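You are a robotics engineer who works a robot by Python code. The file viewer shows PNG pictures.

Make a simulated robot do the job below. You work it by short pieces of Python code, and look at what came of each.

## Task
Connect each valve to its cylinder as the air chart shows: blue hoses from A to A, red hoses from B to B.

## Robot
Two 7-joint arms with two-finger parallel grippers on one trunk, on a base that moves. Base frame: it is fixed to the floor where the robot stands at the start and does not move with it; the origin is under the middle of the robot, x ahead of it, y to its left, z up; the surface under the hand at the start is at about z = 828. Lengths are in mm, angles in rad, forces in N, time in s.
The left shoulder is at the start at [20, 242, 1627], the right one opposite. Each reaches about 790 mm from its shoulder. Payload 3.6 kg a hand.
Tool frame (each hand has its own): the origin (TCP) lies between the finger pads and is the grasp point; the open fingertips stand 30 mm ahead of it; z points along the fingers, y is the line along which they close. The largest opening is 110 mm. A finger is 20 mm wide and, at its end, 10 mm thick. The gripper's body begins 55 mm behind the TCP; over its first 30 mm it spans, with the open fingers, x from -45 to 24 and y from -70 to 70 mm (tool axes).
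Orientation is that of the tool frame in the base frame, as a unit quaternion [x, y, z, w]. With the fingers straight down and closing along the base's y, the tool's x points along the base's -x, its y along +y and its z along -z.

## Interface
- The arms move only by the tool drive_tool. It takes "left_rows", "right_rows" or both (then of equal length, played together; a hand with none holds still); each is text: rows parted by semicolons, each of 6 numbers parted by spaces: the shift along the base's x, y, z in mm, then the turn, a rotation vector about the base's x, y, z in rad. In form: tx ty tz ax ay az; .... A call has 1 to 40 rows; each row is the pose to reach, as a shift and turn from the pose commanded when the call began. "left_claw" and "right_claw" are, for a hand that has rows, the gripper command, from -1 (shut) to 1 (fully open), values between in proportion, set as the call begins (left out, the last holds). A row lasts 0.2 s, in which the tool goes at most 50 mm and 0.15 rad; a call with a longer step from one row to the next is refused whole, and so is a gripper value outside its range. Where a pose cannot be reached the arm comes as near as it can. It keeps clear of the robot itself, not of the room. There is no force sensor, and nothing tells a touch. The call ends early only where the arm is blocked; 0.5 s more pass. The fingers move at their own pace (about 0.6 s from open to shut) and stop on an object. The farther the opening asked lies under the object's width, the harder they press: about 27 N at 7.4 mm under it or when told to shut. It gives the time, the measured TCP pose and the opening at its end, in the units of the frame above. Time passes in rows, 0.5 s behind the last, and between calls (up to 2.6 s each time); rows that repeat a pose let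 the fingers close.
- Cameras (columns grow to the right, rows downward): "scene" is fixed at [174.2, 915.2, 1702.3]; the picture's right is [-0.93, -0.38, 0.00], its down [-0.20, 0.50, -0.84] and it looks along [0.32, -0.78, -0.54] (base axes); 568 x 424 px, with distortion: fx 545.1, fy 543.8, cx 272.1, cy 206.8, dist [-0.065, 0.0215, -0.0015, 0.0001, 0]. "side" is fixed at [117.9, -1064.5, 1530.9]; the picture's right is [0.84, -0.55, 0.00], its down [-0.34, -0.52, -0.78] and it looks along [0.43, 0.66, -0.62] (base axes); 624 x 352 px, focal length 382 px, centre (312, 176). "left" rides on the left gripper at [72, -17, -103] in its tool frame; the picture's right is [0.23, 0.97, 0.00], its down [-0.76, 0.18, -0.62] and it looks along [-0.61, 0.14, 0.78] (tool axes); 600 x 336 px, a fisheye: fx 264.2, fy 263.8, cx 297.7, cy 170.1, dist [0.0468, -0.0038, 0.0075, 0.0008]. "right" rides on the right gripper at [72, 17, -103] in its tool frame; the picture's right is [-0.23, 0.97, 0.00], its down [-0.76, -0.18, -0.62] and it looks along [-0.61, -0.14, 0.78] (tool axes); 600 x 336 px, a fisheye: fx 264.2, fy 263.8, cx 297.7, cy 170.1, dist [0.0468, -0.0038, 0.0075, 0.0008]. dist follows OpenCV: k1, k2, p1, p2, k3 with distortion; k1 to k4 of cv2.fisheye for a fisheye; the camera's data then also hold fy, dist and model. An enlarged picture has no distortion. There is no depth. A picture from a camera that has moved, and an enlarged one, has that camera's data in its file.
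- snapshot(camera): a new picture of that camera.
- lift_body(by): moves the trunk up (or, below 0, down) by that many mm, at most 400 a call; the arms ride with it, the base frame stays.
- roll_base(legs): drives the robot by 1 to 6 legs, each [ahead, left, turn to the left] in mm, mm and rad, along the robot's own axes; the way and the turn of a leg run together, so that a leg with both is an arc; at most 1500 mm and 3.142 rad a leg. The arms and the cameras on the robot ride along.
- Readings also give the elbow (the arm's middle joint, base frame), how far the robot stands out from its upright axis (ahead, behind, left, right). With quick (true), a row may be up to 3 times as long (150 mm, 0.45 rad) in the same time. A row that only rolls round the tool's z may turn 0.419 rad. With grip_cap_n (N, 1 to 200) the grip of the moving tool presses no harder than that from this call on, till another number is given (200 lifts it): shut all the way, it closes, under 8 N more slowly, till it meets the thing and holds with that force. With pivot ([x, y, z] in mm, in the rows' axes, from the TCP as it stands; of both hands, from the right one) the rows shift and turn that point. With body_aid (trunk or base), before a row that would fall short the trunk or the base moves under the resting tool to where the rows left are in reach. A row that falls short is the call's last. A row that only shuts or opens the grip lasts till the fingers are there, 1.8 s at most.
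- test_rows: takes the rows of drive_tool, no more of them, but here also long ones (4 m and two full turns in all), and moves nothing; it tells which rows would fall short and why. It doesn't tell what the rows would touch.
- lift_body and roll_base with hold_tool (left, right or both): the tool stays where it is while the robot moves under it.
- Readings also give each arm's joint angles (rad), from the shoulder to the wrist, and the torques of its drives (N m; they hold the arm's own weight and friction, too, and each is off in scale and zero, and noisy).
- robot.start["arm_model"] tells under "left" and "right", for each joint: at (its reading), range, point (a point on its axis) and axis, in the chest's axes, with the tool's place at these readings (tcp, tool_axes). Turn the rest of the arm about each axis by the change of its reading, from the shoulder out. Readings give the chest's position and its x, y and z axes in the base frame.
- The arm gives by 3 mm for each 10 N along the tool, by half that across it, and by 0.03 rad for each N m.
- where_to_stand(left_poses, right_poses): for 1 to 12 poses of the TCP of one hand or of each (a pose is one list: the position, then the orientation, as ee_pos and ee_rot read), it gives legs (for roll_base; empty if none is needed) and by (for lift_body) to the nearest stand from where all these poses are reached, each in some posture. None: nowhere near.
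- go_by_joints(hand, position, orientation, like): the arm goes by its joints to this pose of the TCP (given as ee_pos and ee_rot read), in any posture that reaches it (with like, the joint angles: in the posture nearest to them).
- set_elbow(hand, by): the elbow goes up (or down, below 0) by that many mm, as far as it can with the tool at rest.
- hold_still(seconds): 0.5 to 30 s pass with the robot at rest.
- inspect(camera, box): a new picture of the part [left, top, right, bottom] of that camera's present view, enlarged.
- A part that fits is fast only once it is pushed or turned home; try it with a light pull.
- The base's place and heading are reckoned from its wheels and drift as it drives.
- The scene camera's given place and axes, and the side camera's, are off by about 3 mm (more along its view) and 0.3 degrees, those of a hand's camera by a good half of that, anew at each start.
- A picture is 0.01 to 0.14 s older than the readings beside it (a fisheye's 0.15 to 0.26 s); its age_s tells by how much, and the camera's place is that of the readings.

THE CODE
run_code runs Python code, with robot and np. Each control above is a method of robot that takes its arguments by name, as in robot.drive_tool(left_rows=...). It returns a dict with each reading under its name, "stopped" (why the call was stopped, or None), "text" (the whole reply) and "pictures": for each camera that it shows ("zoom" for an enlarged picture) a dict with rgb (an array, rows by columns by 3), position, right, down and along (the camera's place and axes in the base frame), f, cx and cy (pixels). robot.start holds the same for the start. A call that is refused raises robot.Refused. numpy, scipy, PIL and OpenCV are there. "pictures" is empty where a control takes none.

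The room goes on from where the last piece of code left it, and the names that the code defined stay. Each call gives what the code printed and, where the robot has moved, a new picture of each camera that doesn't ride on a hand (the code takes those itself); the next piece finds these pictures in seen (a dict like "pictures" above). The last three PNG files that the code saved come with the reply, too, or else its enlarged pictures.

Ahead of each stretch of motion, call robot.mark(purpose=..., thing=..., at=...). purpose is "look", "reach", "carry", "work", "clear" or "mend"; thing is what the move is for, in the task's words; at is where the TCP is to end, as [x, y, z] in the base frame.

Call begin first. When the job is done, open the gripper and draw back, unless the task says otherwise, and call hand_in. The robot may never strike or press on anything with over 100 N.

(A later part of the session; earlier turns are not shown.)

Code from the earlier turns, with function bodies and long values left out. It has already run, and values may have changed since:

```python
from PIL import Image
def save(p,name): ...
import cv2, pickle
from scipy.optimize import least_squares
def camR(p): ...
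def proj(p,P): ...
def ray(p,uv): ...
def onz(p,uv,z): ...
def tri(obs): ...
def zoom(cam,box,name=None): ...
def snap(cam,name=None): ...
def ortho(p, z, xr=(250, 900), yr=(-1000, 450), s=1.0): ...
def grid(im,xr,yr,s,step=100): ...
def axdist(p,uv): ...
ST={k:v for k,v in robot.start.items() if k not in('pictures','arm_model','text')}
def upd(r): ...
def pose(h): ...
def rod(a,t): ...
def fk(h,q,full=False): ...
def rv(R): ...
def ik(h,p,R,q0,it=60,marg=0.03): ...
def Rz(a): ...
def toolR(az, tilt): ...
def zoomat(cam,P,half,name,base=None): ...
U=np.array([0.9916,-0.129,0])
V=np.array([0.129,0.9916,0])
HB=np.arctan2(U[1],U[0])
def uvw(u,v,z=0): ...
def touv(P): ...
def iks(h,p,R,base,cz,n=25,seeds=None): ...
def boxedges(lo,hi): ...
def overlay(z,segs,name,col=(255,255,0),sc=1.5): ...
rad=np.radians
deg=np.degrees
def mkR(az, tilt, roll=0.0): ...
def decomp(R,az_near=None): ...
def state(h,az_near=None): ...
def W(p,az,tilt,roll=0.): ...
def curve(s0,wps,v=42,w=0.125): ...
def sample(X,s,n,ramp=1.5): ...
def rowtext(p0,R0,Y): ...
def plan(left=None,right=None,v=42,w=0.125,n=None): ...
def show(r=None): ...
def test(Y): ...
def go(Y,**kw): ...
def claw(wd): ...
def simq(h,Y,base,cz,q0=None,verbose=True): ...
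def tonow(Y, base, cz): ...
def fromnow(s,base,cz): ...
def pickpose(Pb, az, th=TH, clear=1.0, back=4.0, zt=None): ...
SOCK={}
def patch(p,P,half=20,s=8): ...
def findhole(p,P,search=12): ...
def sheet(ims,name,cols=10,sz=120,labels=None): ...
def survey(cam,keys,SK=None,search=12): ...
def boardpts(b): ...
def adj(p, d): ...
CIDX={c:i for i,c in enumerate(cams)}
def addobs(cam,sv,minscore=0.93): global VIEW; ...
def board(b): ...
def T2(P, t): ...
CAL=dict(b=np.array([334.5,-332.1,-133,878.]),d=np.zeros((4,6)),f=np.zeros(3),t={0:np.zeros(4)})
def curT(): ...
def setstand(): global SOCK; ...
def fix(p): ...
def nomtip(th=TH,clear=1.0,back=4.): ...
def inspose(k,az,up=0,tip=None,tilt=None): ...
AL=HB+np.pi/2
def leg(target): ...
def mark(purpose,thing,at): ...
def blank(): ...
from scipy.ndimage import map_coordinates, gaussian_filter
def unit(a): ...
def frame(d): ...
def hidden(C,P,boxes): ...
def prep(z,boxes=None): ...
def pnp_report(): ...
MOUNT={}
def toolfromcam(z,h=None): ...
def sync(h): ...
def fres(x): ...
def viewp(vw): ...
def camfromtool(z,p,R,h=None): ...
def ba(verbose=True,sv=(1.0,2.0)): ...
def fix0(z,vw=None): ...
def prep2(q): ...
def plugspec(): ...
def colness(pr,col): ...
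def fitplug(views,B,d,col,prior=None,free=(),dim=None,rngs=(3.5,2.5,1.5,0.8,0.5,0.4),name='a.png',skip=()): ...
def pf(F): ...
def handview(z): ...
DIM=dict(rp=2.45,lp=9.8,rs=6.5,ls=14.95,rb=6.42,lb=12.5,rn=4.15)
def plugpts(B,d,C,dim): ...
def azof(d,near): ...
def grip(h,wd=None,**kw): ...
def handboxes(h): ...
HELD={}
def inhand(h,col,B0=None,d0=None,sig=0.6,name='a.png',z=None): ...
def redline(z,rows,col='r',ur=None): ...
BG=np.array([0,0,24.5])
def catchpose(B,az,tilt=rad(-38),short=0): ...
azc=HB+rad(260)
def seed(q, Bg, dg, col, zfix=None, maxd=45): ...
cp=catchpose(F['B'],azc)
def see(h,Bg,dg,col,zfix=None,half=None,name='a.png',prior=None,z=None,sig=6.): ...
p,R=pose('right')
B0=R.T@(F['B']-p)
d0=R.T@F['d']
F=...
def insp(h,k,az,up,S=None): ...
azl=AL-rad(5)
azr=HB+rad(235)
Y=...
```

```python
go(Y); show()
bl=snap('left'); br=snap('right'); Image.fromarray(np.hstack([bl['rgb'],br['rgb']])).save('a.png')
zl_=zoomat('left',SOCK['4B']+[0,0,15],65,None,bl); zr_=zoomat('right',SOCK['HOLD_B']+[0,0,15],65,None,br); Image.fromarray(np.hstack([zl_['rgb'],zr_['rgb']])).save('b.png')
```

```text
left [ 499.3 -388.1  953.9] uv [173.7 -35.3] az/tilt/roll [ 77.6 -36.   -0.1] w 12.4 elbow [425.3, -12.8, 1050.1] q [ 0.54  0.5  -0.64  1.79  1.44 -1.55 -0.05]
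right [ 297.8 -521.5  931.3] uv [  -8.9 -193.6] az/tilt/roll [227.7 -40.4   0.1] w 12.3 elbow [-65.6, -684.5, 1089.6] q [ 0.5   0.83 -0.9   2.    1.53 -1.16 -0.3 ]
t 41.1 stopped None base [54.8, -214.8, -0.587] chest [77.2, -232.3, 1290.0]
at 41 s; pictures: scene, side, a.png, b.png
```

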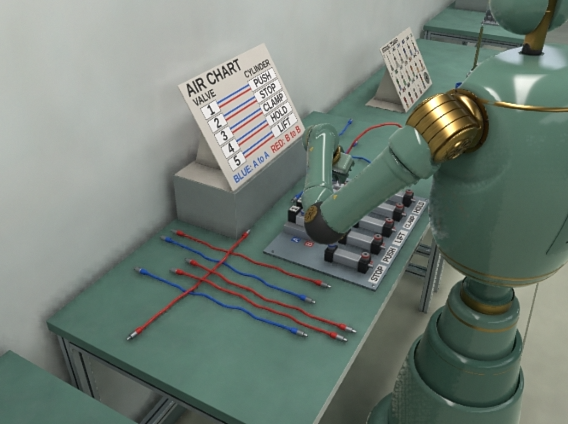

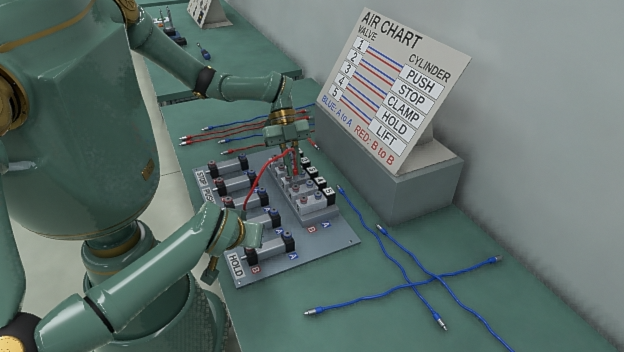

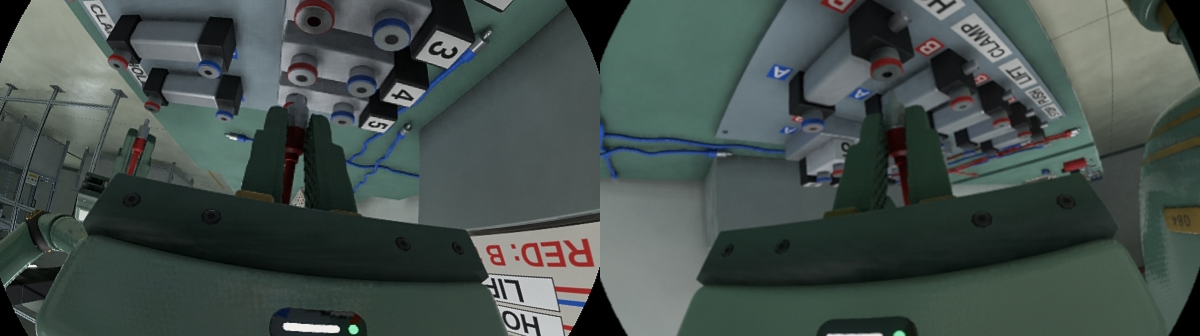

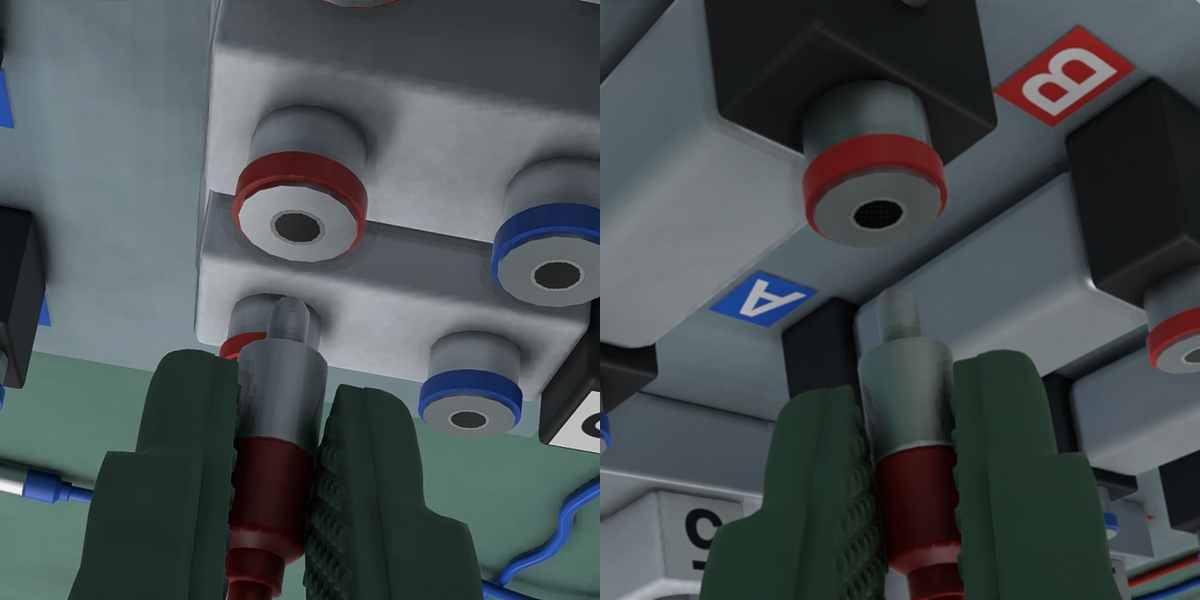

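```python
FILLED=set(); LOC={}
def locate(h,keys=None,sig=(3.,3.),name=None,search=8):
    q0=handview(snap(h)); bx=q0['boxes']; C=q0['position']
    keys=keys or [k for k,P in SOCK.items() if k not in FILLED and np.linalg.norm(P-C)<430 and (C[2]-P[2])/np.linalg.norm(P-C)>0.2 and not hidden(C,P+np.array([[0,0,0],[5,5,0],[-5,5,0],[5,-5,0],[-5,-5,0]]),bx).any()]
    b=snap(h); obs=[]; zs=[]; ims=[]; lab=[]
    for k in keys:
        u,v=proj(q0,SOCK[k])[0]
        if not(8<u<592 and 8<v<328) or np.hypot(u-298,v-170)>290: continue
        q=None
        for qq in zs:
            a=proj(qq,SOCK[k]+np.array([[13,13,0],[13,-13,0],[-13,13,0],[-13,-13,0]]))
            if a.min()>0 and a.max()<599: q=qq;break
        if q is None:
            hx=max(30,24*264/np.linalg.norm(SOCK[k]-C)); uu=np.clip(u,hx,600-hx); vv=np.clip(v,hx,336-hx); z=zoom(h,[uu-hx,vv-hx,uu+hx,vv+hx])
            q=adj(camfromtool(z,*pose(h)),CAL['d'][CIDX[h]]); zs.append(q)
        f=findhole(q,SOCK[k],search)
        if f is None: continue
        ims.append(f['vis']); lab.append('%s %.2f'%(k,f['score']))
        if f['score']>0.9: obs.append((k,camR(q0)@ray(q,f['uv'])))
    if name and ims: sheet(ims,name,cols=8,sz=110,labels=lab)
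    if not obs: print(h,'no sockets seen'); LOC[h]=np.zeros(6); return LOC[h]
    P=np.array([SOCK[k] for k,_ in obs]); rays=np.array([r for _,r in obs])
    def res(x):
        q=adj(q0,x); return np.r_[np.cross((P-q['position'])@camR(q).T,rays).ravel()/0.06,x/np.repeat(sig,3)]
    so=least_squares(res,np.zeros(6),loss='soft_l1',f_scale=2.); LOC[h]=so.x; cov=np.linalg.inv(so.jac.T@so.jac)
    print(h,'sockets',[k for k,_ in obs],'corr',so.x.round(1),'sd',np.sqrt(np.diag(cov))[:3].round(2),'max res %.2f'%(np.abs(so.fun[:-6]).max()*0.06)); return so.x
def trueview(z):
    q=handview(z); return adj(q,LOC[z['cam']])
def truetool(h):
    c,M=MOUNT[h]; p,R=pose(h); q0=adj(dict(position=p+R@c,right=(M@R.T)[0],down=(M@R.T)[1],along=(M@R.T)[2]),CAL['d'][CIDX[h]]); q1=adj(q0,LOC[h])
    Rr=camR(q1).T@camR(q0); return q1['position']+Rr@(p-q0['position']),Rr@R
def cross(h,others,name='b.png',sig=1.5):
    p,R=truetool(h); H=HELD[h]; B=p+R@H['B']; d=R@H['d']; vs=[trueview(H['z'])]
    for c in others:
        z=zoomat(c,B,{'scene':47,'side':52}.get(c,30),None); q=prep(z) if c in('scene','side') else trueview(z); q['sig']=1.5; vs.append(q)
    w=unit(B-vs[0]['position'])
    def pri(b,dd): bt=R.T@(b-p); return np.array([bt[1]/0.15,(R.T@dd)[1]/0.005,((b-B)@w)/sig])
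    F=fitplug(vs,B,d,H['col'],prior=pri,rngs=(2.5,1.8,1.2,0.8,0.5,0.4),name=name); Bt=R.T@(F['B']-p); dt=R.T@F['d']; tip=R.T@(F['tip']-p)
    print(h,others,'B',Bt.round(2),'angle',deg(np.arctan2(dt[0],dt[2])).round(1),'tip',tip.round(2),'q',F['qual'],'sd',F['sd'].round(2)); return dict(B=Bt,d=dt,tip=tip,F=F)
def offs(h,k):
    p,R=truetool(h); e=p+R@HELD[h]['tip']-SOCK[k]; d=R@HELD[h]['d']; az=state(h)[3]; a=np.array([np.cos(az),np.sin(az),0]); l=np.array([-a[1],a[0],0])
    print(h,k,'tip-socket xyz',e.round(2),'toward camera %.2f sideways %.2f'%(e@a,e@l),'lean deg',deg(d[:2]).round(1)); return e
locate('left',name='a.png'); locate('right',name='c.png')
inhand('left','r',sig=2,name=None); inhand('right','r',sig=2,name=None)
offs('left','4B'); offs('right','HOLD_B')
c1=cross('left',['side']); c2=cross('right',['left'],name='d.png'); c3=cross('right',['side'],name='e.png')
Image.fromarray(np.hstack(c1['F']['ims']+c2['F']['ims'][1:])).save('b.png'); Image.fromarray(np.hstack(c3['F']['ims'])).save('e.png'); I=Image.new('RGB',(880,440)); I.paste(Image.open('a.png'),(0,0)); I.paste(Image.open('c.png'),(0,220)); I.save('f.png')
```

```text
left sockets ['CLAMP_A', 'HOLD_A', '3B', '3A', '4B', '4A', '5A'] corr [ 1.   1.2 -3.  -1.2 -4.7 -0. ] sd [0.12 0.15 0.11] max res 0.03
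right sockets ['PUSH_B', 'CLAMP_B', 'HOLD_B', 'HOLD_A'] corr [ 0.1  0.   0.8 -1.4 -2.3  0.5] sd [0.11 0.19 0.13] max res 0.02
left in hand B [-2.76  0.   28.37] angle 33.7 tip [10.98 -0.02 48.96] q [32] sd [0.07 0.69 0.37 0.07 0.18]
right in hand B [-1.94 -0.11 26.47] angle 41.0 tip [14.29 -0.28 45.15] q [34] sd [0.44 0.36 0.26 0.1  0.17]
left 4B tip-socket xyz [ 0.95  1.59 14.18] toward camera 1.75 sideways -0.59 lean deg [-0.5 -2.3]
right HOLD_B tip-socket xyz [ 0.18  0.67 11.93] toward camera -0.62 sideways -0.32 lean deg [ 0.  -0.7]
left ['side'] B [-3.29  0.13 29.49] angle 34.5 tip [10.72  0.12 49.89] q [30, 23] sd [0.04 0.11 0.06 0.06 0.1 ]
right ['left'] B [-0.93 -0.42 24.04] angle 37.9 tip [14.27 -0.31 43.57] q [14, 33] sd [0.06 0.07 0.03 0.07 0.11]
right ['side'] B [-1.72 -0.14 25.94] angle 40.4 tip [14.32 -0.23 44.79] q [25, 0] sd [0.53 0.44 0.32 0.11 0.2 ]
at 41 s; pictures: b.png, e.png, f.png
```

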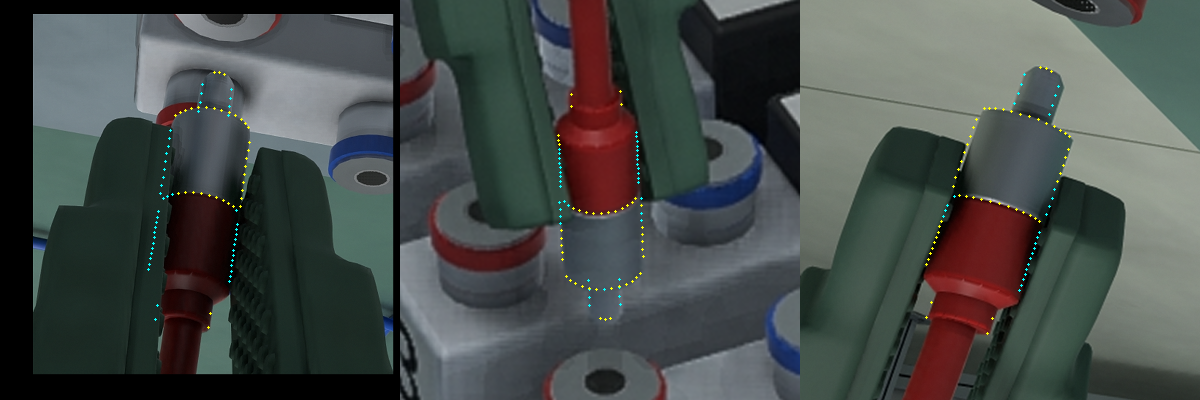

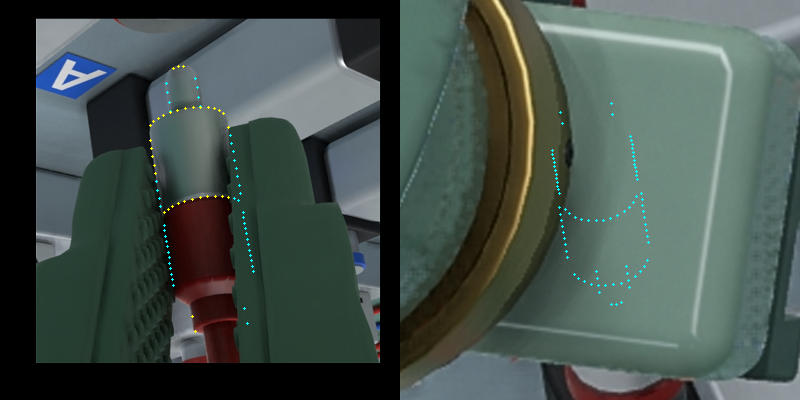

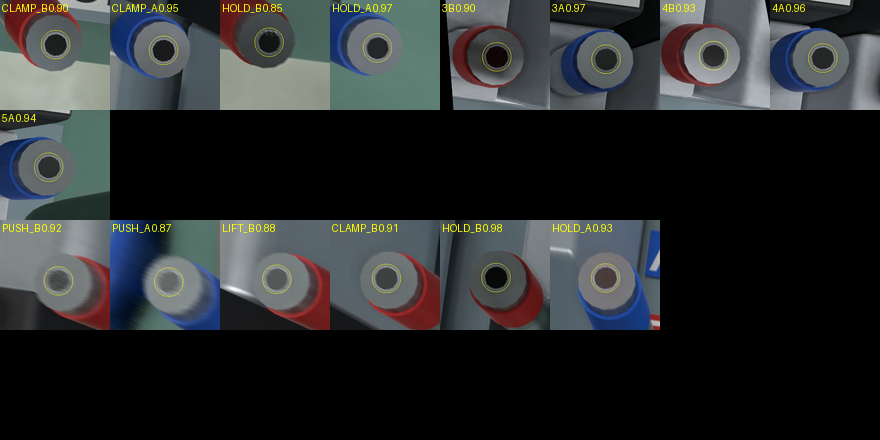

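```python
def setheld(h,c): HELD[h].update(B=c['B'],d=c['d'],tip=c['tip'])
setheld('left',c1); setheld('right',c2)
def shiftrows(dp,n,dR=None):
    return '; '.join(' '.join('%.2f'%a for a in np.asarray(dp)*f)+' '+' '.join('%.4f'%a for a in (np.zeros(3) if dR is None else dR)*f) for f in n)
eL=offs('left','4B'); eR=offs('right','HOLD_B')
r=upd(robot.drive_tool(left_rows=shiftrows([0,0,2.5]-eL,[0.6,1]),right_rows=shiftrows([0,0,2.5]-eR,[0.6,1]))); show()
locate('left'); locate('right')
for h in('left','right'): HELD[h]['z']=zoomat(h,pose(h)[0]+pose(h)[1]@(HELD[h]['B']+8*HELD[h]['d']),48,None)
offs('left','4B'); offs('right','HOLD_B')
c1=cross('left',['side']); c2=cross('right',['left'],name='d.png')
Image.fromarray(np.hstack(c1['F']['ims'])).save('b.png'); Image.fromarray(np.hstack(c2['F']['ims'])).save('d.png'); Image.fromarray(np.hstack([HELD[h]['z']['rgb'] for h in('left','right')])).save('e.png')
```

```text
left 4B tip-socket xyz [ 0.93  0.82 13.57] toward camera 0.99 sideways -0.73 lean deg [-0.4 -1.6]
right HOLD_B tip-socket xyz [-0.49 -0.09 13.15] toward camera 0.40 sideways -0.30 lean deg [1.6 2. ]
left [ 498.1 -389.1  942.9] uv [172.6 -36.4] az/tilt/roll [ 77.6 -36.   -0.1] w 12.4 elbow [423.4, -13.3, 1043.8] q [ 0.53  0.48 -0.64  1.77  1.42 -1.52 -0.08]
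right [ 297.4 -520.8  919.7] uv [  -9.4 -192.9] az/tilt/roll [227.7 -40.3   0. ] w 12.3 elbow [-65.2, -680.8, 1087.7] q [ 0.49  0.82 -0.9   1.98  1.52 -1.14 -0.33]
t 42.0 stopped None base [54.8, -214.8, -0.587] chest [77.2, -232.3, 1290.0]
left sockets ['CLAMP_B', 'CLAMP_A', 'HOLD_A', '3A', '4A'] corr [ 1.2 -0.3 -2.1 -1.2 -3.6 -0.4] sd [0.2  0.13 0.16] max res 0.02
right no sockets seen
left 4B tip-socket xyz [-0.09 -0.65  0.87] toward camera -0.66 sideways -0.05 lean deg [-0.4 -1.6]
right HOLD_B tip-socket xyz [-1.79  0.2   1.5 ] toward camera 1.06 sideways -1.46 lean deg [1.4 1.9]
left ['side'] B [-2.75  0.01 28.29] angle 33.5 tip [10.92 -0.06 48.92] q [27, 22] sd [0.04 0.11 0.06 0.06 0.1 ]
right ['left'] B [-1.43 -0.42 25.25] angle 39.5 tip [14.3  -0.31 44.36] q [21, 25] sd [0.06 0.06 0.03 0.07 0.1 ]
at 42 s; pictures: scene, side, b.png, d.png, e.png
```

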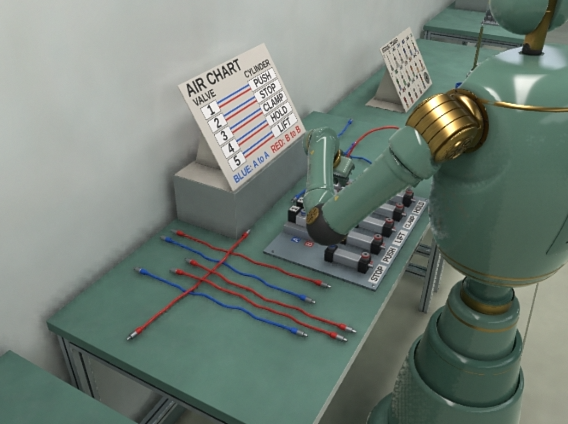

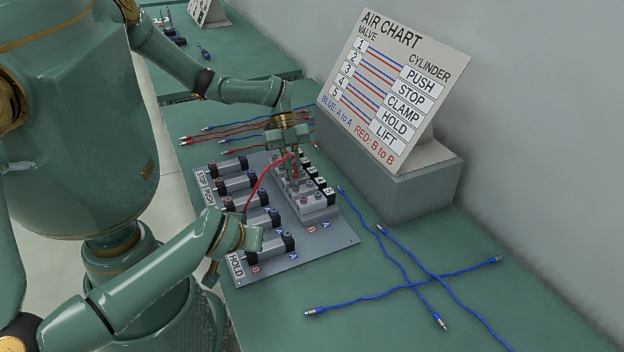

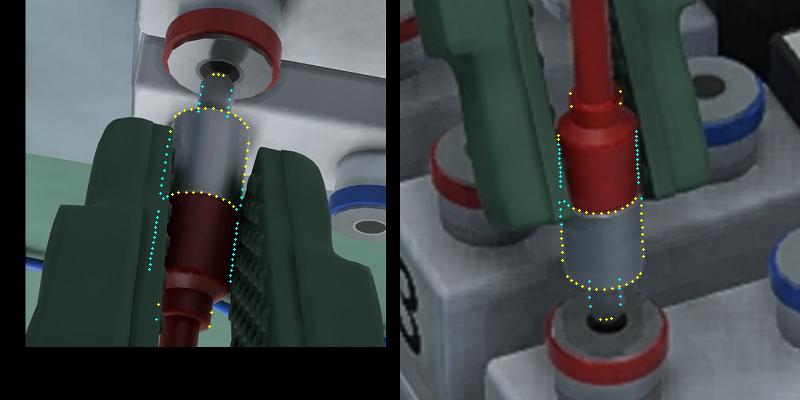

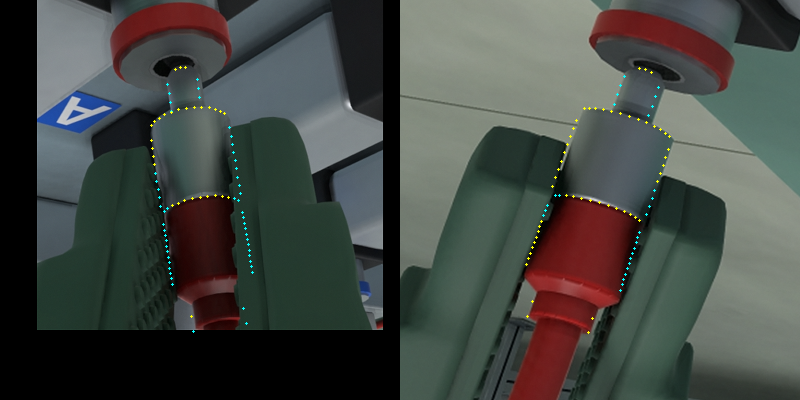

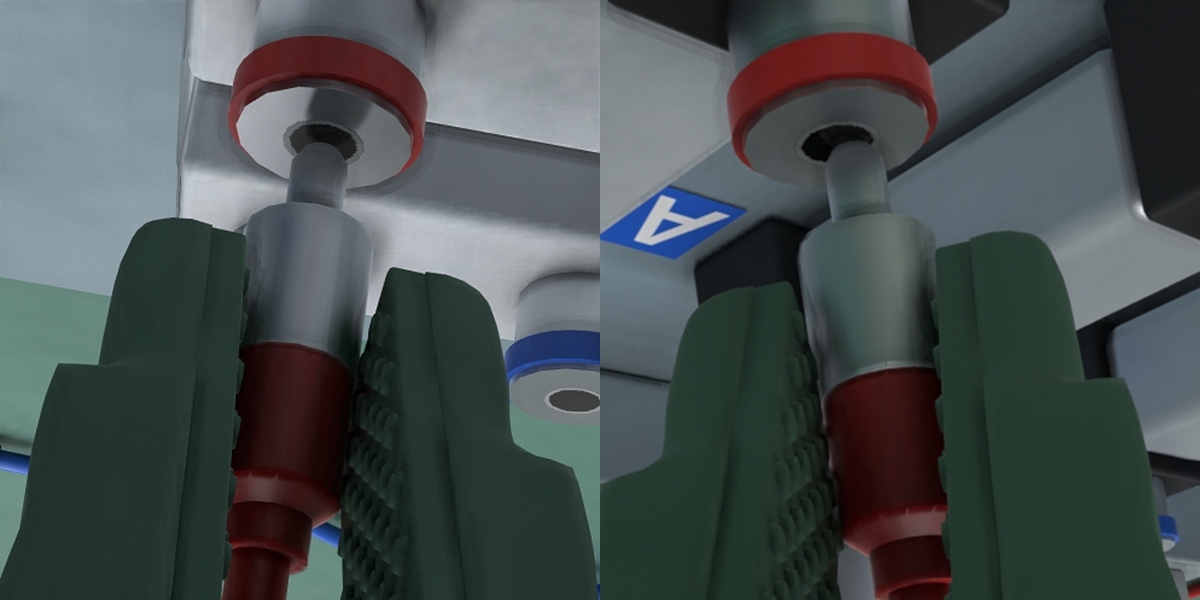

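```python
RD=dict(r=10.2,zb=-5.5,zt=-1.0,ri=9.2)
RA=np.linspace(-1.35,1.35,17); RT=np.linspace(-1.1,1.1,11); RS=np.linspace(0.2,0.8,3)
def ringpts(S,C,rd):
    w=C-S; e1=unit([w[0],w[1],0]); e2=np.array([-e1[1],e1[0],0]); Z=np.array([0,0,1.]); c=rd['r']/np.hypot(w[0],w[1]); c=min(c,0.5)
    P=[S+rd['r']*(np.cos(a)*e1+np.sin(a)*e2)+rd['zb']*Z for a in RA]; T=[-np.sin(a)*e1+np.cos(a)*e2 for a in RA]; I=[p+2*Z for p in P]
    for sg in(1,-1):
        for t in RS:
            zz=rd['zb']+t*(rd['zt']-rd['zb']); P.append(S+rd['r']*(c*e1+sg*np.sqrt(1-c*c)*e2)+zz*Z); T.append(Z); I.append(S+zz*Z)
    for a in RT:
        P.append(S+rd['ri']*(np.cos(a)*e1+np.sin(a)*e2)); T.append(-np.sin(a)*e1+np.cos(a)*e2); I.append(P[-1]-2*Z)
    return np.array(P),np.array(T),np.array(I)
def ringedges(q,S,col,rg,rd=None):
    P,T,I=ringpts(S,q['position'],rd or RD); uv=proj(q,P); tg=proj(q,P+0.1*T)-uv; nr=np.stack([-tg[:,1],tg[:,0]],1); nr/=np.linalg.norm(nr,axis=1)[:,None]
    nr*=np.sign(((uv-proj(q,I))*nr).sum(1)+1e-9)[:,None]; sc=q['f']/((S-q['position'])@q['along']); tt=np.arange(-rg*sc-1,rg*sc+1.01,0.5)
    X=uv[:,None]+tt[None,:,None]*nr[:,None]; pr=np.stack([map_coordinates(g,[X[...,1],X[...,0]],order=1,mode='nearest') for g in q['g']],-1)
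    G=np.maximum(-colness(np.gradient(pr,axis=1),col),0); j=np.argmax(G*np.exp(-0.5*(tt/(rg*sc*1.2))**2),1); b=G[np.arange(len(j)),j]
    wv=np.maximum(G-0.5*b[:,None],0)*(np.abs(tt[None]-tt[j][:,None])<=2.5); off=(wv*tt).sum(1)/np.maximum(wv.sum(1),1e-9); hh,ww=q['g'].shape[1:]
    ok=(j>0)&(j<len(tt)-1)&(b>1.2)&~hidden(q['position'],P,q['boxes'])&(uv[:,0]>3)&(uv[:,1]>3)&(uv[:,0]<ww-4)&(uv[:,1]<hh-4)
    return uv+off[:,None]*nr,nr,ok*np.minimum(1,b/2.5),sc
def scol(k): return 'b' if k[-1]=='A' else 'r'
def rob(r): return np.sign(r)*np.sqrt(2*np.log1p(r*r/2))
# sizes of the ring from the well placed left camera
qs={k:trueview(zoomat('left',SOCK[k],30,None)) for k in('4A','3A','4B','CLAMP_A','5A')}
rd=dict(RD)
for rg in(1.5,1,0.6,0.4):
    M={k:ringedges(q,SOCK[k],scol(k),rg,rd) for k,q in qs.items()}
    def res(x):
        r_=dict(rd,r=x[0],zb=x[1],ri=x[2]); return rob(np.concatenate([((proj(qs[k],ringpts(SOCK[k],qs[k]['position'],r_)[0])-m[0])*m[1]).sum(1)*m[2]/m[3]/0.1 for k,m in M.items()]))
    so=least_squares(res,[rd['r'],rd['zb'],rd['ri']]); rd.update(r=so.x[0],zb=so.x[1],ri=so.x[2])
print(rd,np.sqrt(np.mean(so.fun**2))); ims=[]
for k,q in qs.items():
    im=np.asarray(q['rgb']).astype(np.uint8).copy(); m=M[k]; uv=proj(q,ringpts(SOCK[k],q['position'],rd)[0]); print(k,(((uv-m[0])*m[1]).sum(1)/m[3]*(m[2]>0)).round(2)[::2])
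    for u in uv: cv2.circle(im,tuple(np.round(u).astype(int).tolist()),2,(255,255,0),-1)
    c=proj(q,SOCK[k])[0]; ims.append(cv2.warpAffine(im,np.array([[1.,0,150-c[0]],[0,1,150-c[1]]]),(300,300)))
Image.fromarray(np.hstack(ims[:4])).save('a.png')
```

```text
{'r': np.float64(9.962320331057025), 'zb': np.float64(-5.348163779682222), 'zt': -1.0, 'ri': np.float64(9.253900248550778)} 0.5984123530960467
4A [-0.    0.01 -0.01  0.    0.02  0.02  0.02  0.03  0.03  0.03 -0.04 -0.04 -0.07  0.05  0.09  0.12 -0.04]
3A [-0.04 -0.05 -0.06  0.    0.01 -0.01  0.01  0.04  0.02  0.11 -0.07 -0.09 -0.12  0.06 -0.   -0.09 -0.22]
4B [ 0.01 -0.    0.01  0.01 -0.   -0.    0.01  0.02  0.   -0.02  0.02  0.   -0.06  0.    0.    0.06 -0.1 ]
CLAMP_A [ 0.03 -0.01  0.01 -0.01 -0.03 -0.03 -0.01 -0.04 -0.04 -0.    0.03  0.04 -0.06  0.11  0.21  0.15 -0.03]
5A [ 0.   -0.01  0.    0.01 -0.    0.01  0.02  0.03  0.02  0.45 -0.   -0.    0.07  0.14  0.14  0.13  0.07]
at 42 s; pictures: a.png
```

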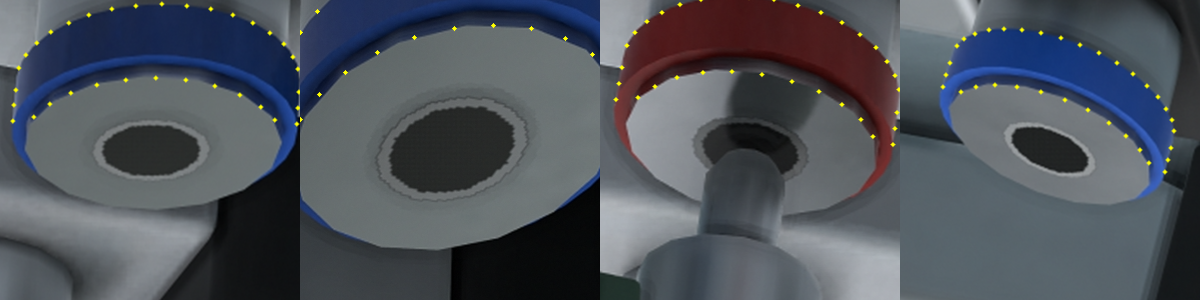

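```python
RD.update(r=9.96,zb=-5.35,ri=9.25); RW=np.r_[np.ones(17),np.ones(6)*0.7,np.ones(11)*0.25]
def locate(h,sig=(3.,3.),name=None,x0=None,rgs=(4,3,2,1.2,0.7,0.45),quiet=False,maxd=400):
    q0=handview(snap(h)); bx=q0['boxes']; C=q0['position']; qs={}; zs=[]
    for k in sorted(SOCK,key=lambda k:np.linalg.norm(SOCK[k]-C)):
        S=SOCK[k]; dist=np.linalg.norm(S-C)
        if dist>maxd or dist<60 or (C[2]-S[2])/dist<0.12 or hidden(C,ringpts(S,C,RD)[0],bx).mean()>0.5: continue
        u,v=proj(q0,S)[0]
        if not(8<u<592 and 10<v<328) or np.hypot(u-298,v-170)>280: continue
        q=None
        for qq in zs:
            a=proj(qq,S+np.array([[13,13,0],[13,-13,-8],[-13,13,-8],[-13,-13,0]]))
            if a.min()>0 and a.max()<599: q=qq;break
        if q is None:
            hx=max(30,22*264/dist); uu=np.clip(u,hx,600-hx); vv=np.clip(v,hx,336-hx); q=handview(zoom(h,[uu-hx,vv-hx,uu+hx,vv+hx])); zs.append(q)
        qs[k]=q
        if len(qs)>=9: break
    x=np.zeros(6) if x0 is None else np.array(x0)
    if not qs: print(h,'no sockets seen'); LOC[h]=x; return x
    for rg in rgs:
        M={k:ringedges(adj(q,x),SOCK[k],scol(k),rg) for k,q in qs.items()}; PP={k:ringpts(SOCK[k],adj(q,x)['position'],RD)[0] for k,q in qs.items()}
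        def raw(x): return [((proj(adj(qs[k],x),PP[k])-m[0])*m[1]).sum(1)/m[3] for k,m in M.items()]
        def res(x): return np.r_[rob(np.concatenate([e*m[2]*RW for e,m in zip(raw(x),M.values())])/(0.08*max(1,2.5*rg))),x/np.repeat(sig,3)]
        so=least_squares(res,x,max_nfev=15); x=so.x
    LOC[h]=x; good={k:int(((np.abs(e)<0.15)&(m[2]>0))[:23].sum()) for (k,m),e in zip(M.items(),raw(x))}; LOC[h+'_good']=good
    if not quiet: print(h,'rings',good,'corr',x.round(1),'sd',np.sqrt(np.diag(np.linalg.inv(so.jac.T@so.jac)))[:3].round(2))
    if name:
        ims=[]
        for k,q in qs.items():
            q=adj(q,x); im=np.asarray(q['rgb']).astype(np.uint8).copy()
            for u in proj(q,PP[k]): cv2.circle(im,tuple(np.round(u).astype(int).tolist()),2,(255,255,0),-1)
            c=proj(q,SOCK[k])[0]; kk=130/(30*M[k][3]); ims.append(cv2.warpAffine(im,np.array([[kk,0,65-kk*c[0]],[0,kk,65-kk*c[1]]]),(130,130),flags=cv2.INTER_AREA))
        sheet(ims,name,cols=9,sz=130,labels=list(qs))
    return x
locate('left',name='a.png'); locate('right',name='c.png')
c1=cross('left',['side'],name=None); c2=cross('right',['left'],name=None); setheld('left',c1); setheld('right',c2)
eL=offs('left','4B'); eR=offs('right','HOLD_B')
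```

```text
left rings {'3B': 23, '3A': 23, '4B': 23, '4A': 22, '5B': 0, '5A': 20, 'CLAMP_A': 23, 'CLAMP_B': 23, 'HOLD_A': 23} corr [ 1.3 -0.3 -2.1 -1.4 -4.  -0.6] sd [0.05 0.05 0.04]
right rings {'HOLD_B': 23, 'HOLD_A': 23, 'CLAMP_B': 23, 'LIFT_B': 23, '5A': 17, '3B': 13, 'PUSH_B': 23} corr [ 0.   0.3  0.5 -2.6 -1.8 -0.1] sd [0.05 0.05 0.05]
left ['side'] B [-2.72  0.   28.23] angle 33.5 tip [10.93 -0.07 48.87] q [27, 22] sd [0.04 0.11 0.06 0.06 0.1 ]
right ['left'] B [-1.53 -0.26 25.52] angle 40.1 tip [14.42 -0.26 44.44] q [24, 38] sd [0.06 0.06 0.02 0.06 0.09]
left 4B tip-socket xyz [-0.1   0.08  1.53] toward camera 0.06 sideways 0.12 lean deg [-0.7 -2.5]
right HOLD_B tip-socket xyz [-0.72  0.78  1.26] toward camera -0.09 sideways -1.06 lean deg [0.2 0.1]
at 42 s; pictures: a.png, c.png
```

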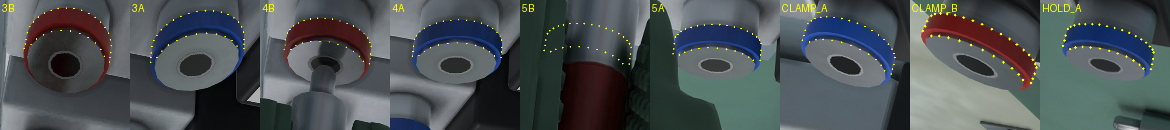

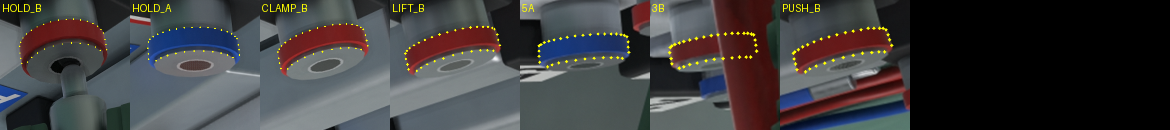

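```python
mark('work','red hose plug into valve 4 B',insp('left','4B',azl,-10))
def rows(pts): return '; '.join('%.2f %.2f %.2f 0 0 0'%tuple(p) for p in pts)
def check(h,k,name='a.png',sig=0.3):
    locate(h,x0=LOC[h],quiet=True,rgs=(3,2,1.2,0.7,0.45)); p,R=pose(h); H=HELD[h]
    z=zoomat(h,p+R@(H['B']+8*H['d']),48,None); H0=dict(H); inhand(h,H['col'],sig=sig,name=None,z=z); H1=HELD[h]; HELD[h]=H0; H0['z']=z
    pt,Rt=truetool(h); sh=pt+Rt@(H1['B']+DIM['ls']*H1['d'])-SOCK[k]; print(h,k,'shoulder-socket',sh.round(2),'slip',(H1['B']-H0['B']).round(2),'TCP true',pt.round(2),'torques',ST[h+'_joint torques'])
    if name: save(z,name)
    return sh,H1
print(truetool('left')[0],ST['left_joint torques'])
e=eL; r=upd(robot.drive_tool(left_rows=rows([(-e[0],-e[1],-z) for z in(2,5.5,9,12,e[2]+9.8+3)]))); show()
sh,H1=check('left','4B'); z=zoomat('side',SOCK['4B'],52,'b')
```

```text
[ 499.026 -387.11   943.192] [10.6, 2.03, 4.09, 5.83, 0.3, 0.38, 0.16]
left [ 498.6 -388.1  935.5] uv [173.  -35.4] az/tilt/roll [ 77.6 -36.7  -0.3] w 12.4 elbow [417.8, -10.7, 1040.9] q [ 0.51  0.48 -0.64  1.75  1.41 -1.49 -0.12]
right [ 296.9 -520.4  920.1] uv [  -9.9 -192.6] az/tilt/roll [227.8 -40.3   0.1] w 12.3 elbow [-65.2, -680.8, 1087.7] q [ 0.49  0.82 -0.9   1.98  1.52 -1.14 -0.33]
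t 43.2 stopped None base [54.8, -214.7, -0.587] chest [76.0, -230.6, 1290.0]
left in hand B [-2.73 -0.02 28.23] angle 33.5 tip [10.95 -0.07 48.87] q [34] sd [0.04 0.25 0.13 0.06 0.11]
left 4B shoulder-socket [-0.    0.37  4.63] slip [-0.   -0.02  0.01] TCP true [ 499.02 -386.94  936.34] torques [5.34, 3.73, 0.62, 2.21, -0.66, -0.9, 0.04]
at 43 s; pictures: scene, side, a.png, b.png
```

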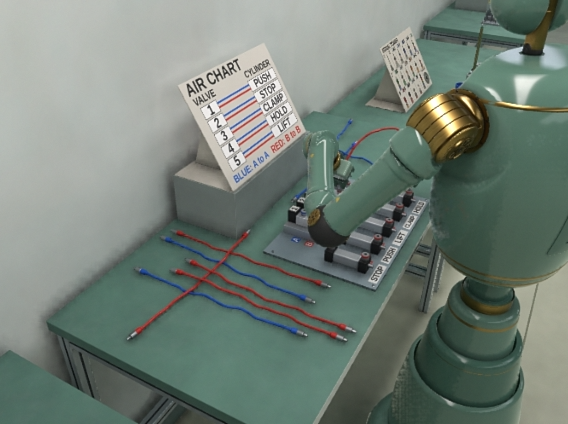

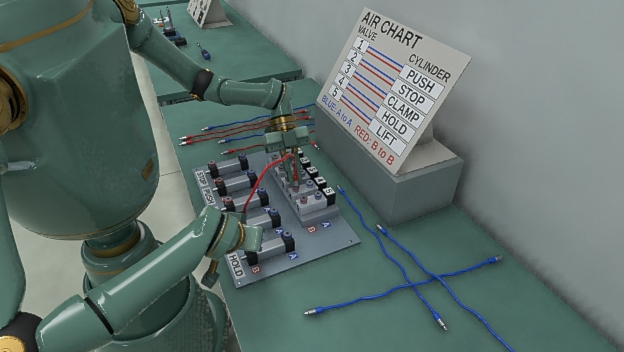

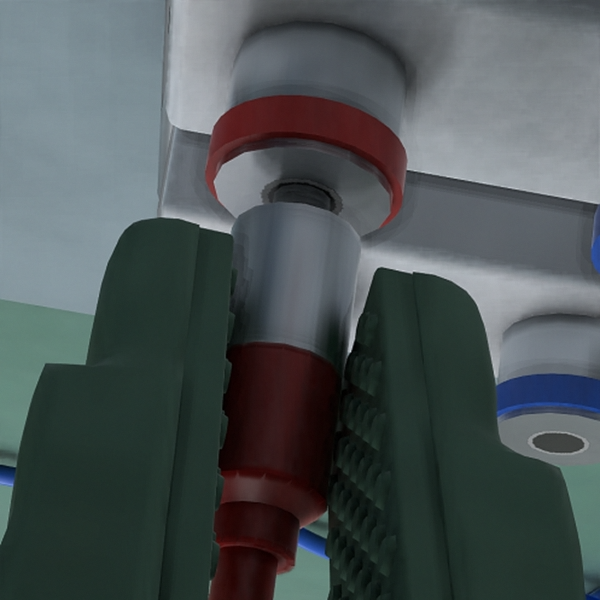

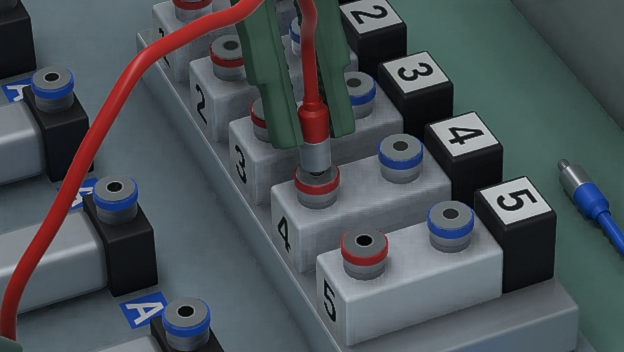

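```python
def force(h,tau0):
    p,R,pts,axs=fk(h,ST[h+'_joint angles'],True); Rc=np.array(ST['chest axes']).T; c=p+R@(HELD[h]['B'] if h in HELD else np.array([0,0,28.]))
    J=np.cross(axs,c-pts)/1000; dt=np.array(ST[h+'_joint torques'])-tau0; w=np.array([1,1,1,1,3,3,3.])
    F=np.linalg.lstsq(J*w[:,None],dt*w,rcond=None)[0]; return Rc@F,(dt-J@F).round(2)
tauL=np.array([10.6, 2.03, 4.09, 5.83, 0.3, 0.38, 0.16]); print(force('left',tauL))
```

```text
(array([  0.449,  -1.227, -13.134]), array([-0.06,  0.16, -0.26,  0.38, -0.08,  0.04, -0.12]))
at 43 s; pictures: none, as the robot has not moved
```

```python
r=upd(robot.drive_tool(left_rows=rows([(0,0,-z) for z in(2.5,5,7)]))); show()
sh,H1=check('left','4B'); print(force('left',tauL)); z=zoomat('side',SOCK['4B'],52,'b')
```

```text
left [ 498.  -388.   932.1] uv [172.4 -35.4] az/tilt/roll [ 77.5 -37.   -0.3] w 12.4 elbow [415.3, -13.9, 1040.1] q [ 0.5   0.48 -0.64  1.74  1.4  -1.47 -0.14]
right [ 297.8 -520.8  920.8] uv [  -9.  -192.9] az/tilt/roll [227.8 -40.3   0.1] w 12.3 elbow [-65.2, -680.8, 1087.7] q [ 0.49  0.82 -0.9   1.98  1.52 -1.14 -0.33]
t 43.9 stopped None base [54.8, -214.8, -0.587] chest [76.5, -230.5, 1290.4]
left in hand B [-2.79 -0.06 28.21] angle 32.5 tip [10.5  -0.07 49.1 ] q [25] sd [0.04 0.25 0.13 0.07 0.15]
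left 4B shoulder-socket [-0.14 -0.1   0.03] slip [-0.07 -0.06 -0.01] TCP true [ 498.93 -386.88  931.55] torques [2.67, 5.43, -0.27, -0.92, -1.4, -1.63, 0.07]
(array([  2.346,  -1.685, -20.642]), array([-0.22,  0.31,  0.06, -0.09,  0.04,  0.12, -0.1 ]))
at 44 s; pictures: scene, side, a.png, b.png
```

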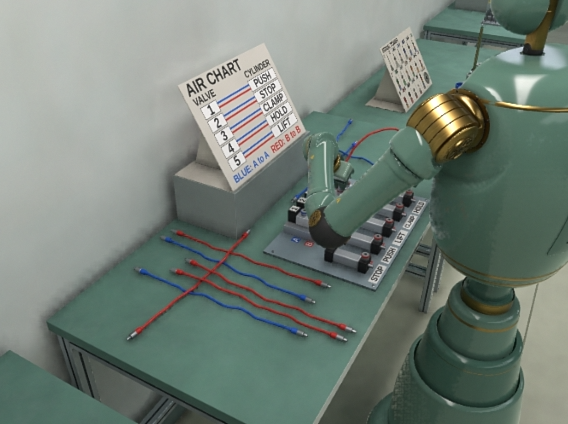

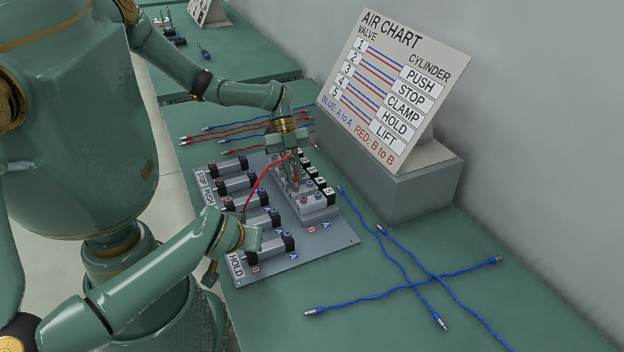

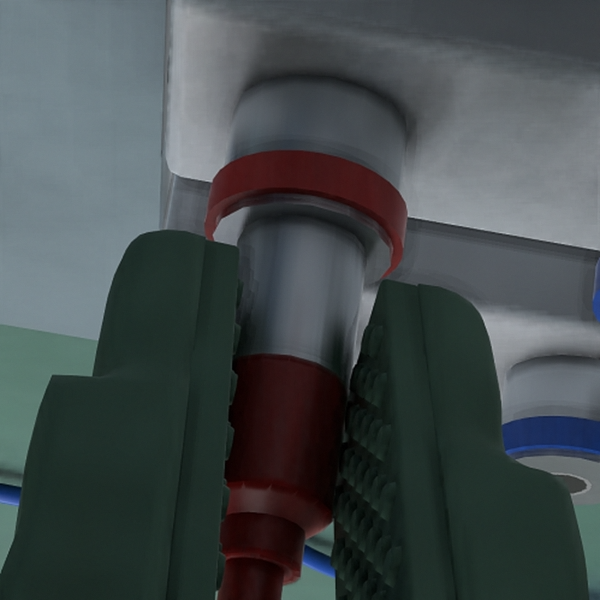

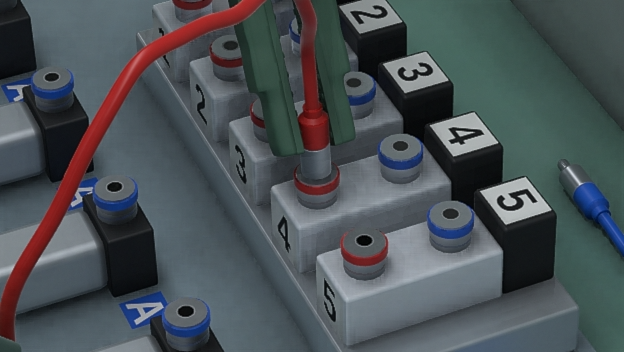

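```python
r=upd(robot.drive_tool(left_rows=rows([(0,0,z) for z in(6,11,13.2)]))); show()
sh,H1=check('left','4B'); print(force('left',tauL))
```

```text
left [ 499.1 -389.9  931.8] uv [173.7 -37.1] az/tilt/roll [ 77.3 -35.7   0.2] w 12.4 elbow [419.3, -10.4, 1043.4] q [ 0.52  0.48 -0.65  1.74  1.41 -1.5  -0.1 ]
right [ 298.4 -520.7  920.2] uv [  -8.4 -192.7] az/tilt/roll [227.7 -40.3   0. ] w 12.3 elbow [-63.7, -681.2, 1084.9] q [ 0.49  0.82 -0.9   1.98  1.52 -1.14 -0.33]
t 44.7 stopped None base [54.8, -214.8, -0.587] chest [77.8, -232.8, 1289.8]
left in hand B [-2.79  0.01 28.17] angle 32.5 tip [10.5  -0.   49.05] q [26] sd [0.04 0.25 0.14 0.07 0.14]
left 4B shoulder-socket [-0.06 -0.14  0.08] slip [-0.07  0.01 -0.06] TCP true [ 499.   -387.49  931.86] torques [14.24, 1.26, 6.19, 7.44, 0.16, 0.92, 0.13]
(array([ 2.392, -0.865,  5.57 ]), array([ 0.35, -0.46, -0.19,  0.21, -0.08, -0.18, -0.04]))
at 45 s; pictures: scene, side, a.png
```

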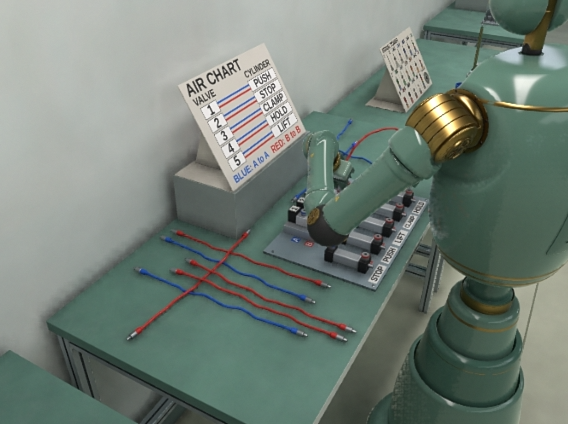

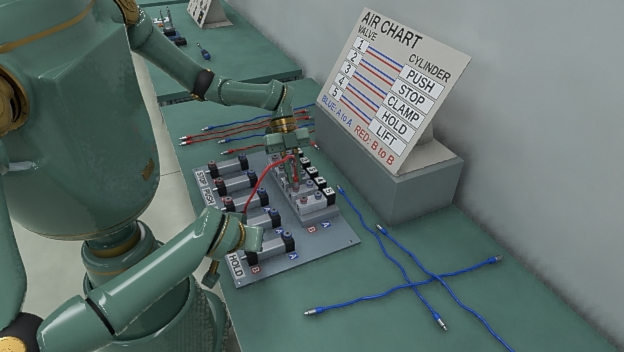

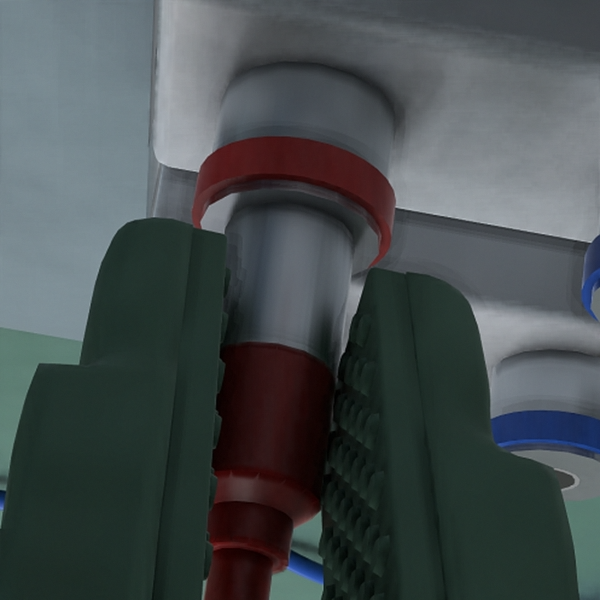

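```python
FILLED.add('4B'); mark('clear','red hose plug in valve 4 B',pose('left')[0])
r=upd(robot.drive_tool(left_rows='0 0 -2 0 0 0',left_claw=claw(26))); del HELD['left']; show()
locate('left',x0=LOC['left']); locate('right',x0=LOC['right']); HELD['right']['z']=zoomat('right',SOCK['HOLD_B']+[0,0,15],48,'a')
c2=cross('right',['left'],name=None); eR=offs('right','HOLD_B'); tauR=np.array(ST['right_joint torques'])
```

```text
left [ 499.8 -388.1  933.3] uv [174.2 -35.2] az/tilt/roll [ 77.3 -36.   -0.1] w 26.1 elbow [419.7, -13.5, 1042.2] q [ 0.52  0.48 -0.65  1.75  1.41 -1.5  -0.11]
right [ 298.4 -520.4  920.2] uv [  -8.4 -192.4] az/tilt/roll [227.7 -40.3   0. ] w 12.3 elbow [-64.9, -679.2, 1087.5] q [ 0.49  0.82 -0.9   1.98  1.52 -1.14 -0.33]
t 45.4 stopped None base [54.9, -214.7, -0.587] chest [77.6, -232.3, 1290.1]
left rings {'3B': 22, '3A': 23, '4B': 23, '4A': 22, '5B': 7, 'CLAMP_A': 23, 'CLAMP_B': 23, 'HOLD_A': 23, 'HOLD_B': 23} corr [ 0.1  0.  -1.9 -1.5 -0.7 -1.4] sd [0.05 0.05 0.05]
right rings {'HOLD_B': 23, 'HOLD_A': 23, 'CLAMP_B': 23, 'LIFT_B': 23, '5A': 16, '3B': 12, 'PUSH_B': 23} corr [ 0.4  0.2 -0.2 -2.7 -2.3 -0.8] sd [0.05 0.05 0.05]
right ['left'] B [-1.56 -0.16 25.66] angle 40.3 tip [14.44 -0.21 44.54] q [31, 39] sd [0.06 0.06 0.02 0.06 0.09]
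right HOLD_B tip-socket xyz [-0.5   0.94  1.85] toward camera -0.35 sideways -1.00 lean deg [0.3 0.1]
at 45 s; pictures: scene, side, a.png
```

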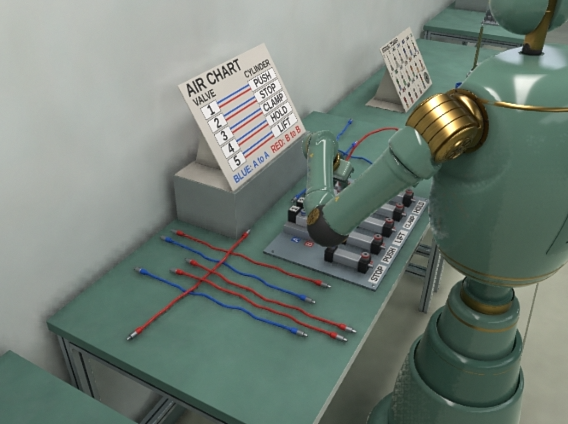

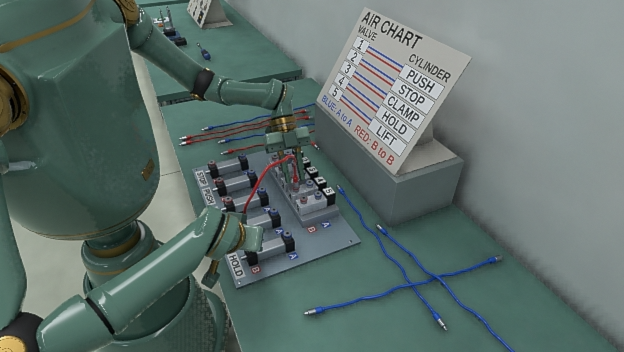

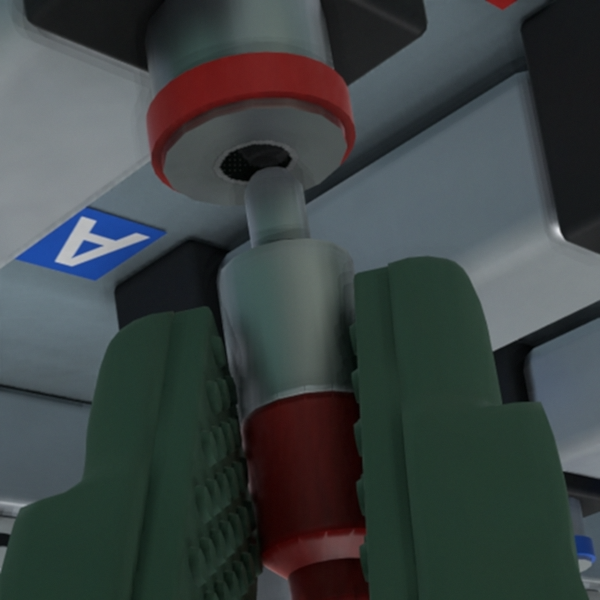

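```python
def press(h,k,e,over=11.,thing=None):
    mark('work',thing or 'hose plug into '+k,pose(h)[0]-e-[0,0,9.8]); TAU[h]=np.array(ST[h+'_joint torques']); z0=e[2]
    pts=[(-e[0],-e[1],-max(z0-1.5,0))]
    if z0>4: pts=[(-e[0],-e[1],-(z0-1.5)*0.5)]+pts
    pts+=[(-e[0],-e[1],-z0-z) for z in(1,5,11,16,9.8+over)]
    r=upd(robot.drive_tool(**{h+'_rows':rows(pts)}))
    if r['stopped']: print(r['text'])
TAU={}
press('right','HOLD_B',eR,thing='red hose plug into HOLD B')
sh,H1=check('right','HOLD_B'); print(force('right',TAU['right']))
```

```text
right in hand B [-2.06 -0.08 25.26] angle 34.7 tip [12.02 -0.34 45.6 ] q [42] sd [0.2  0.16 0.11 0.08 0.12]
right HOLD_B shoulder-socket [0.83 0.69 0.57] slip [-0.53  0.18 -0.26] TCP true [ 298.26 -522.17  908.82] torques [1.86, 8.13, -0.47, -2.88, -1.89, -1.81, -0.02]
(array([  4.719,  -1.953, -27.066]), array([-1.65, -0.06,  1.54, -0.2 ,  0.06,  0.13, -0.04]))
at 47 s; pictures: scene, side, a.png
```

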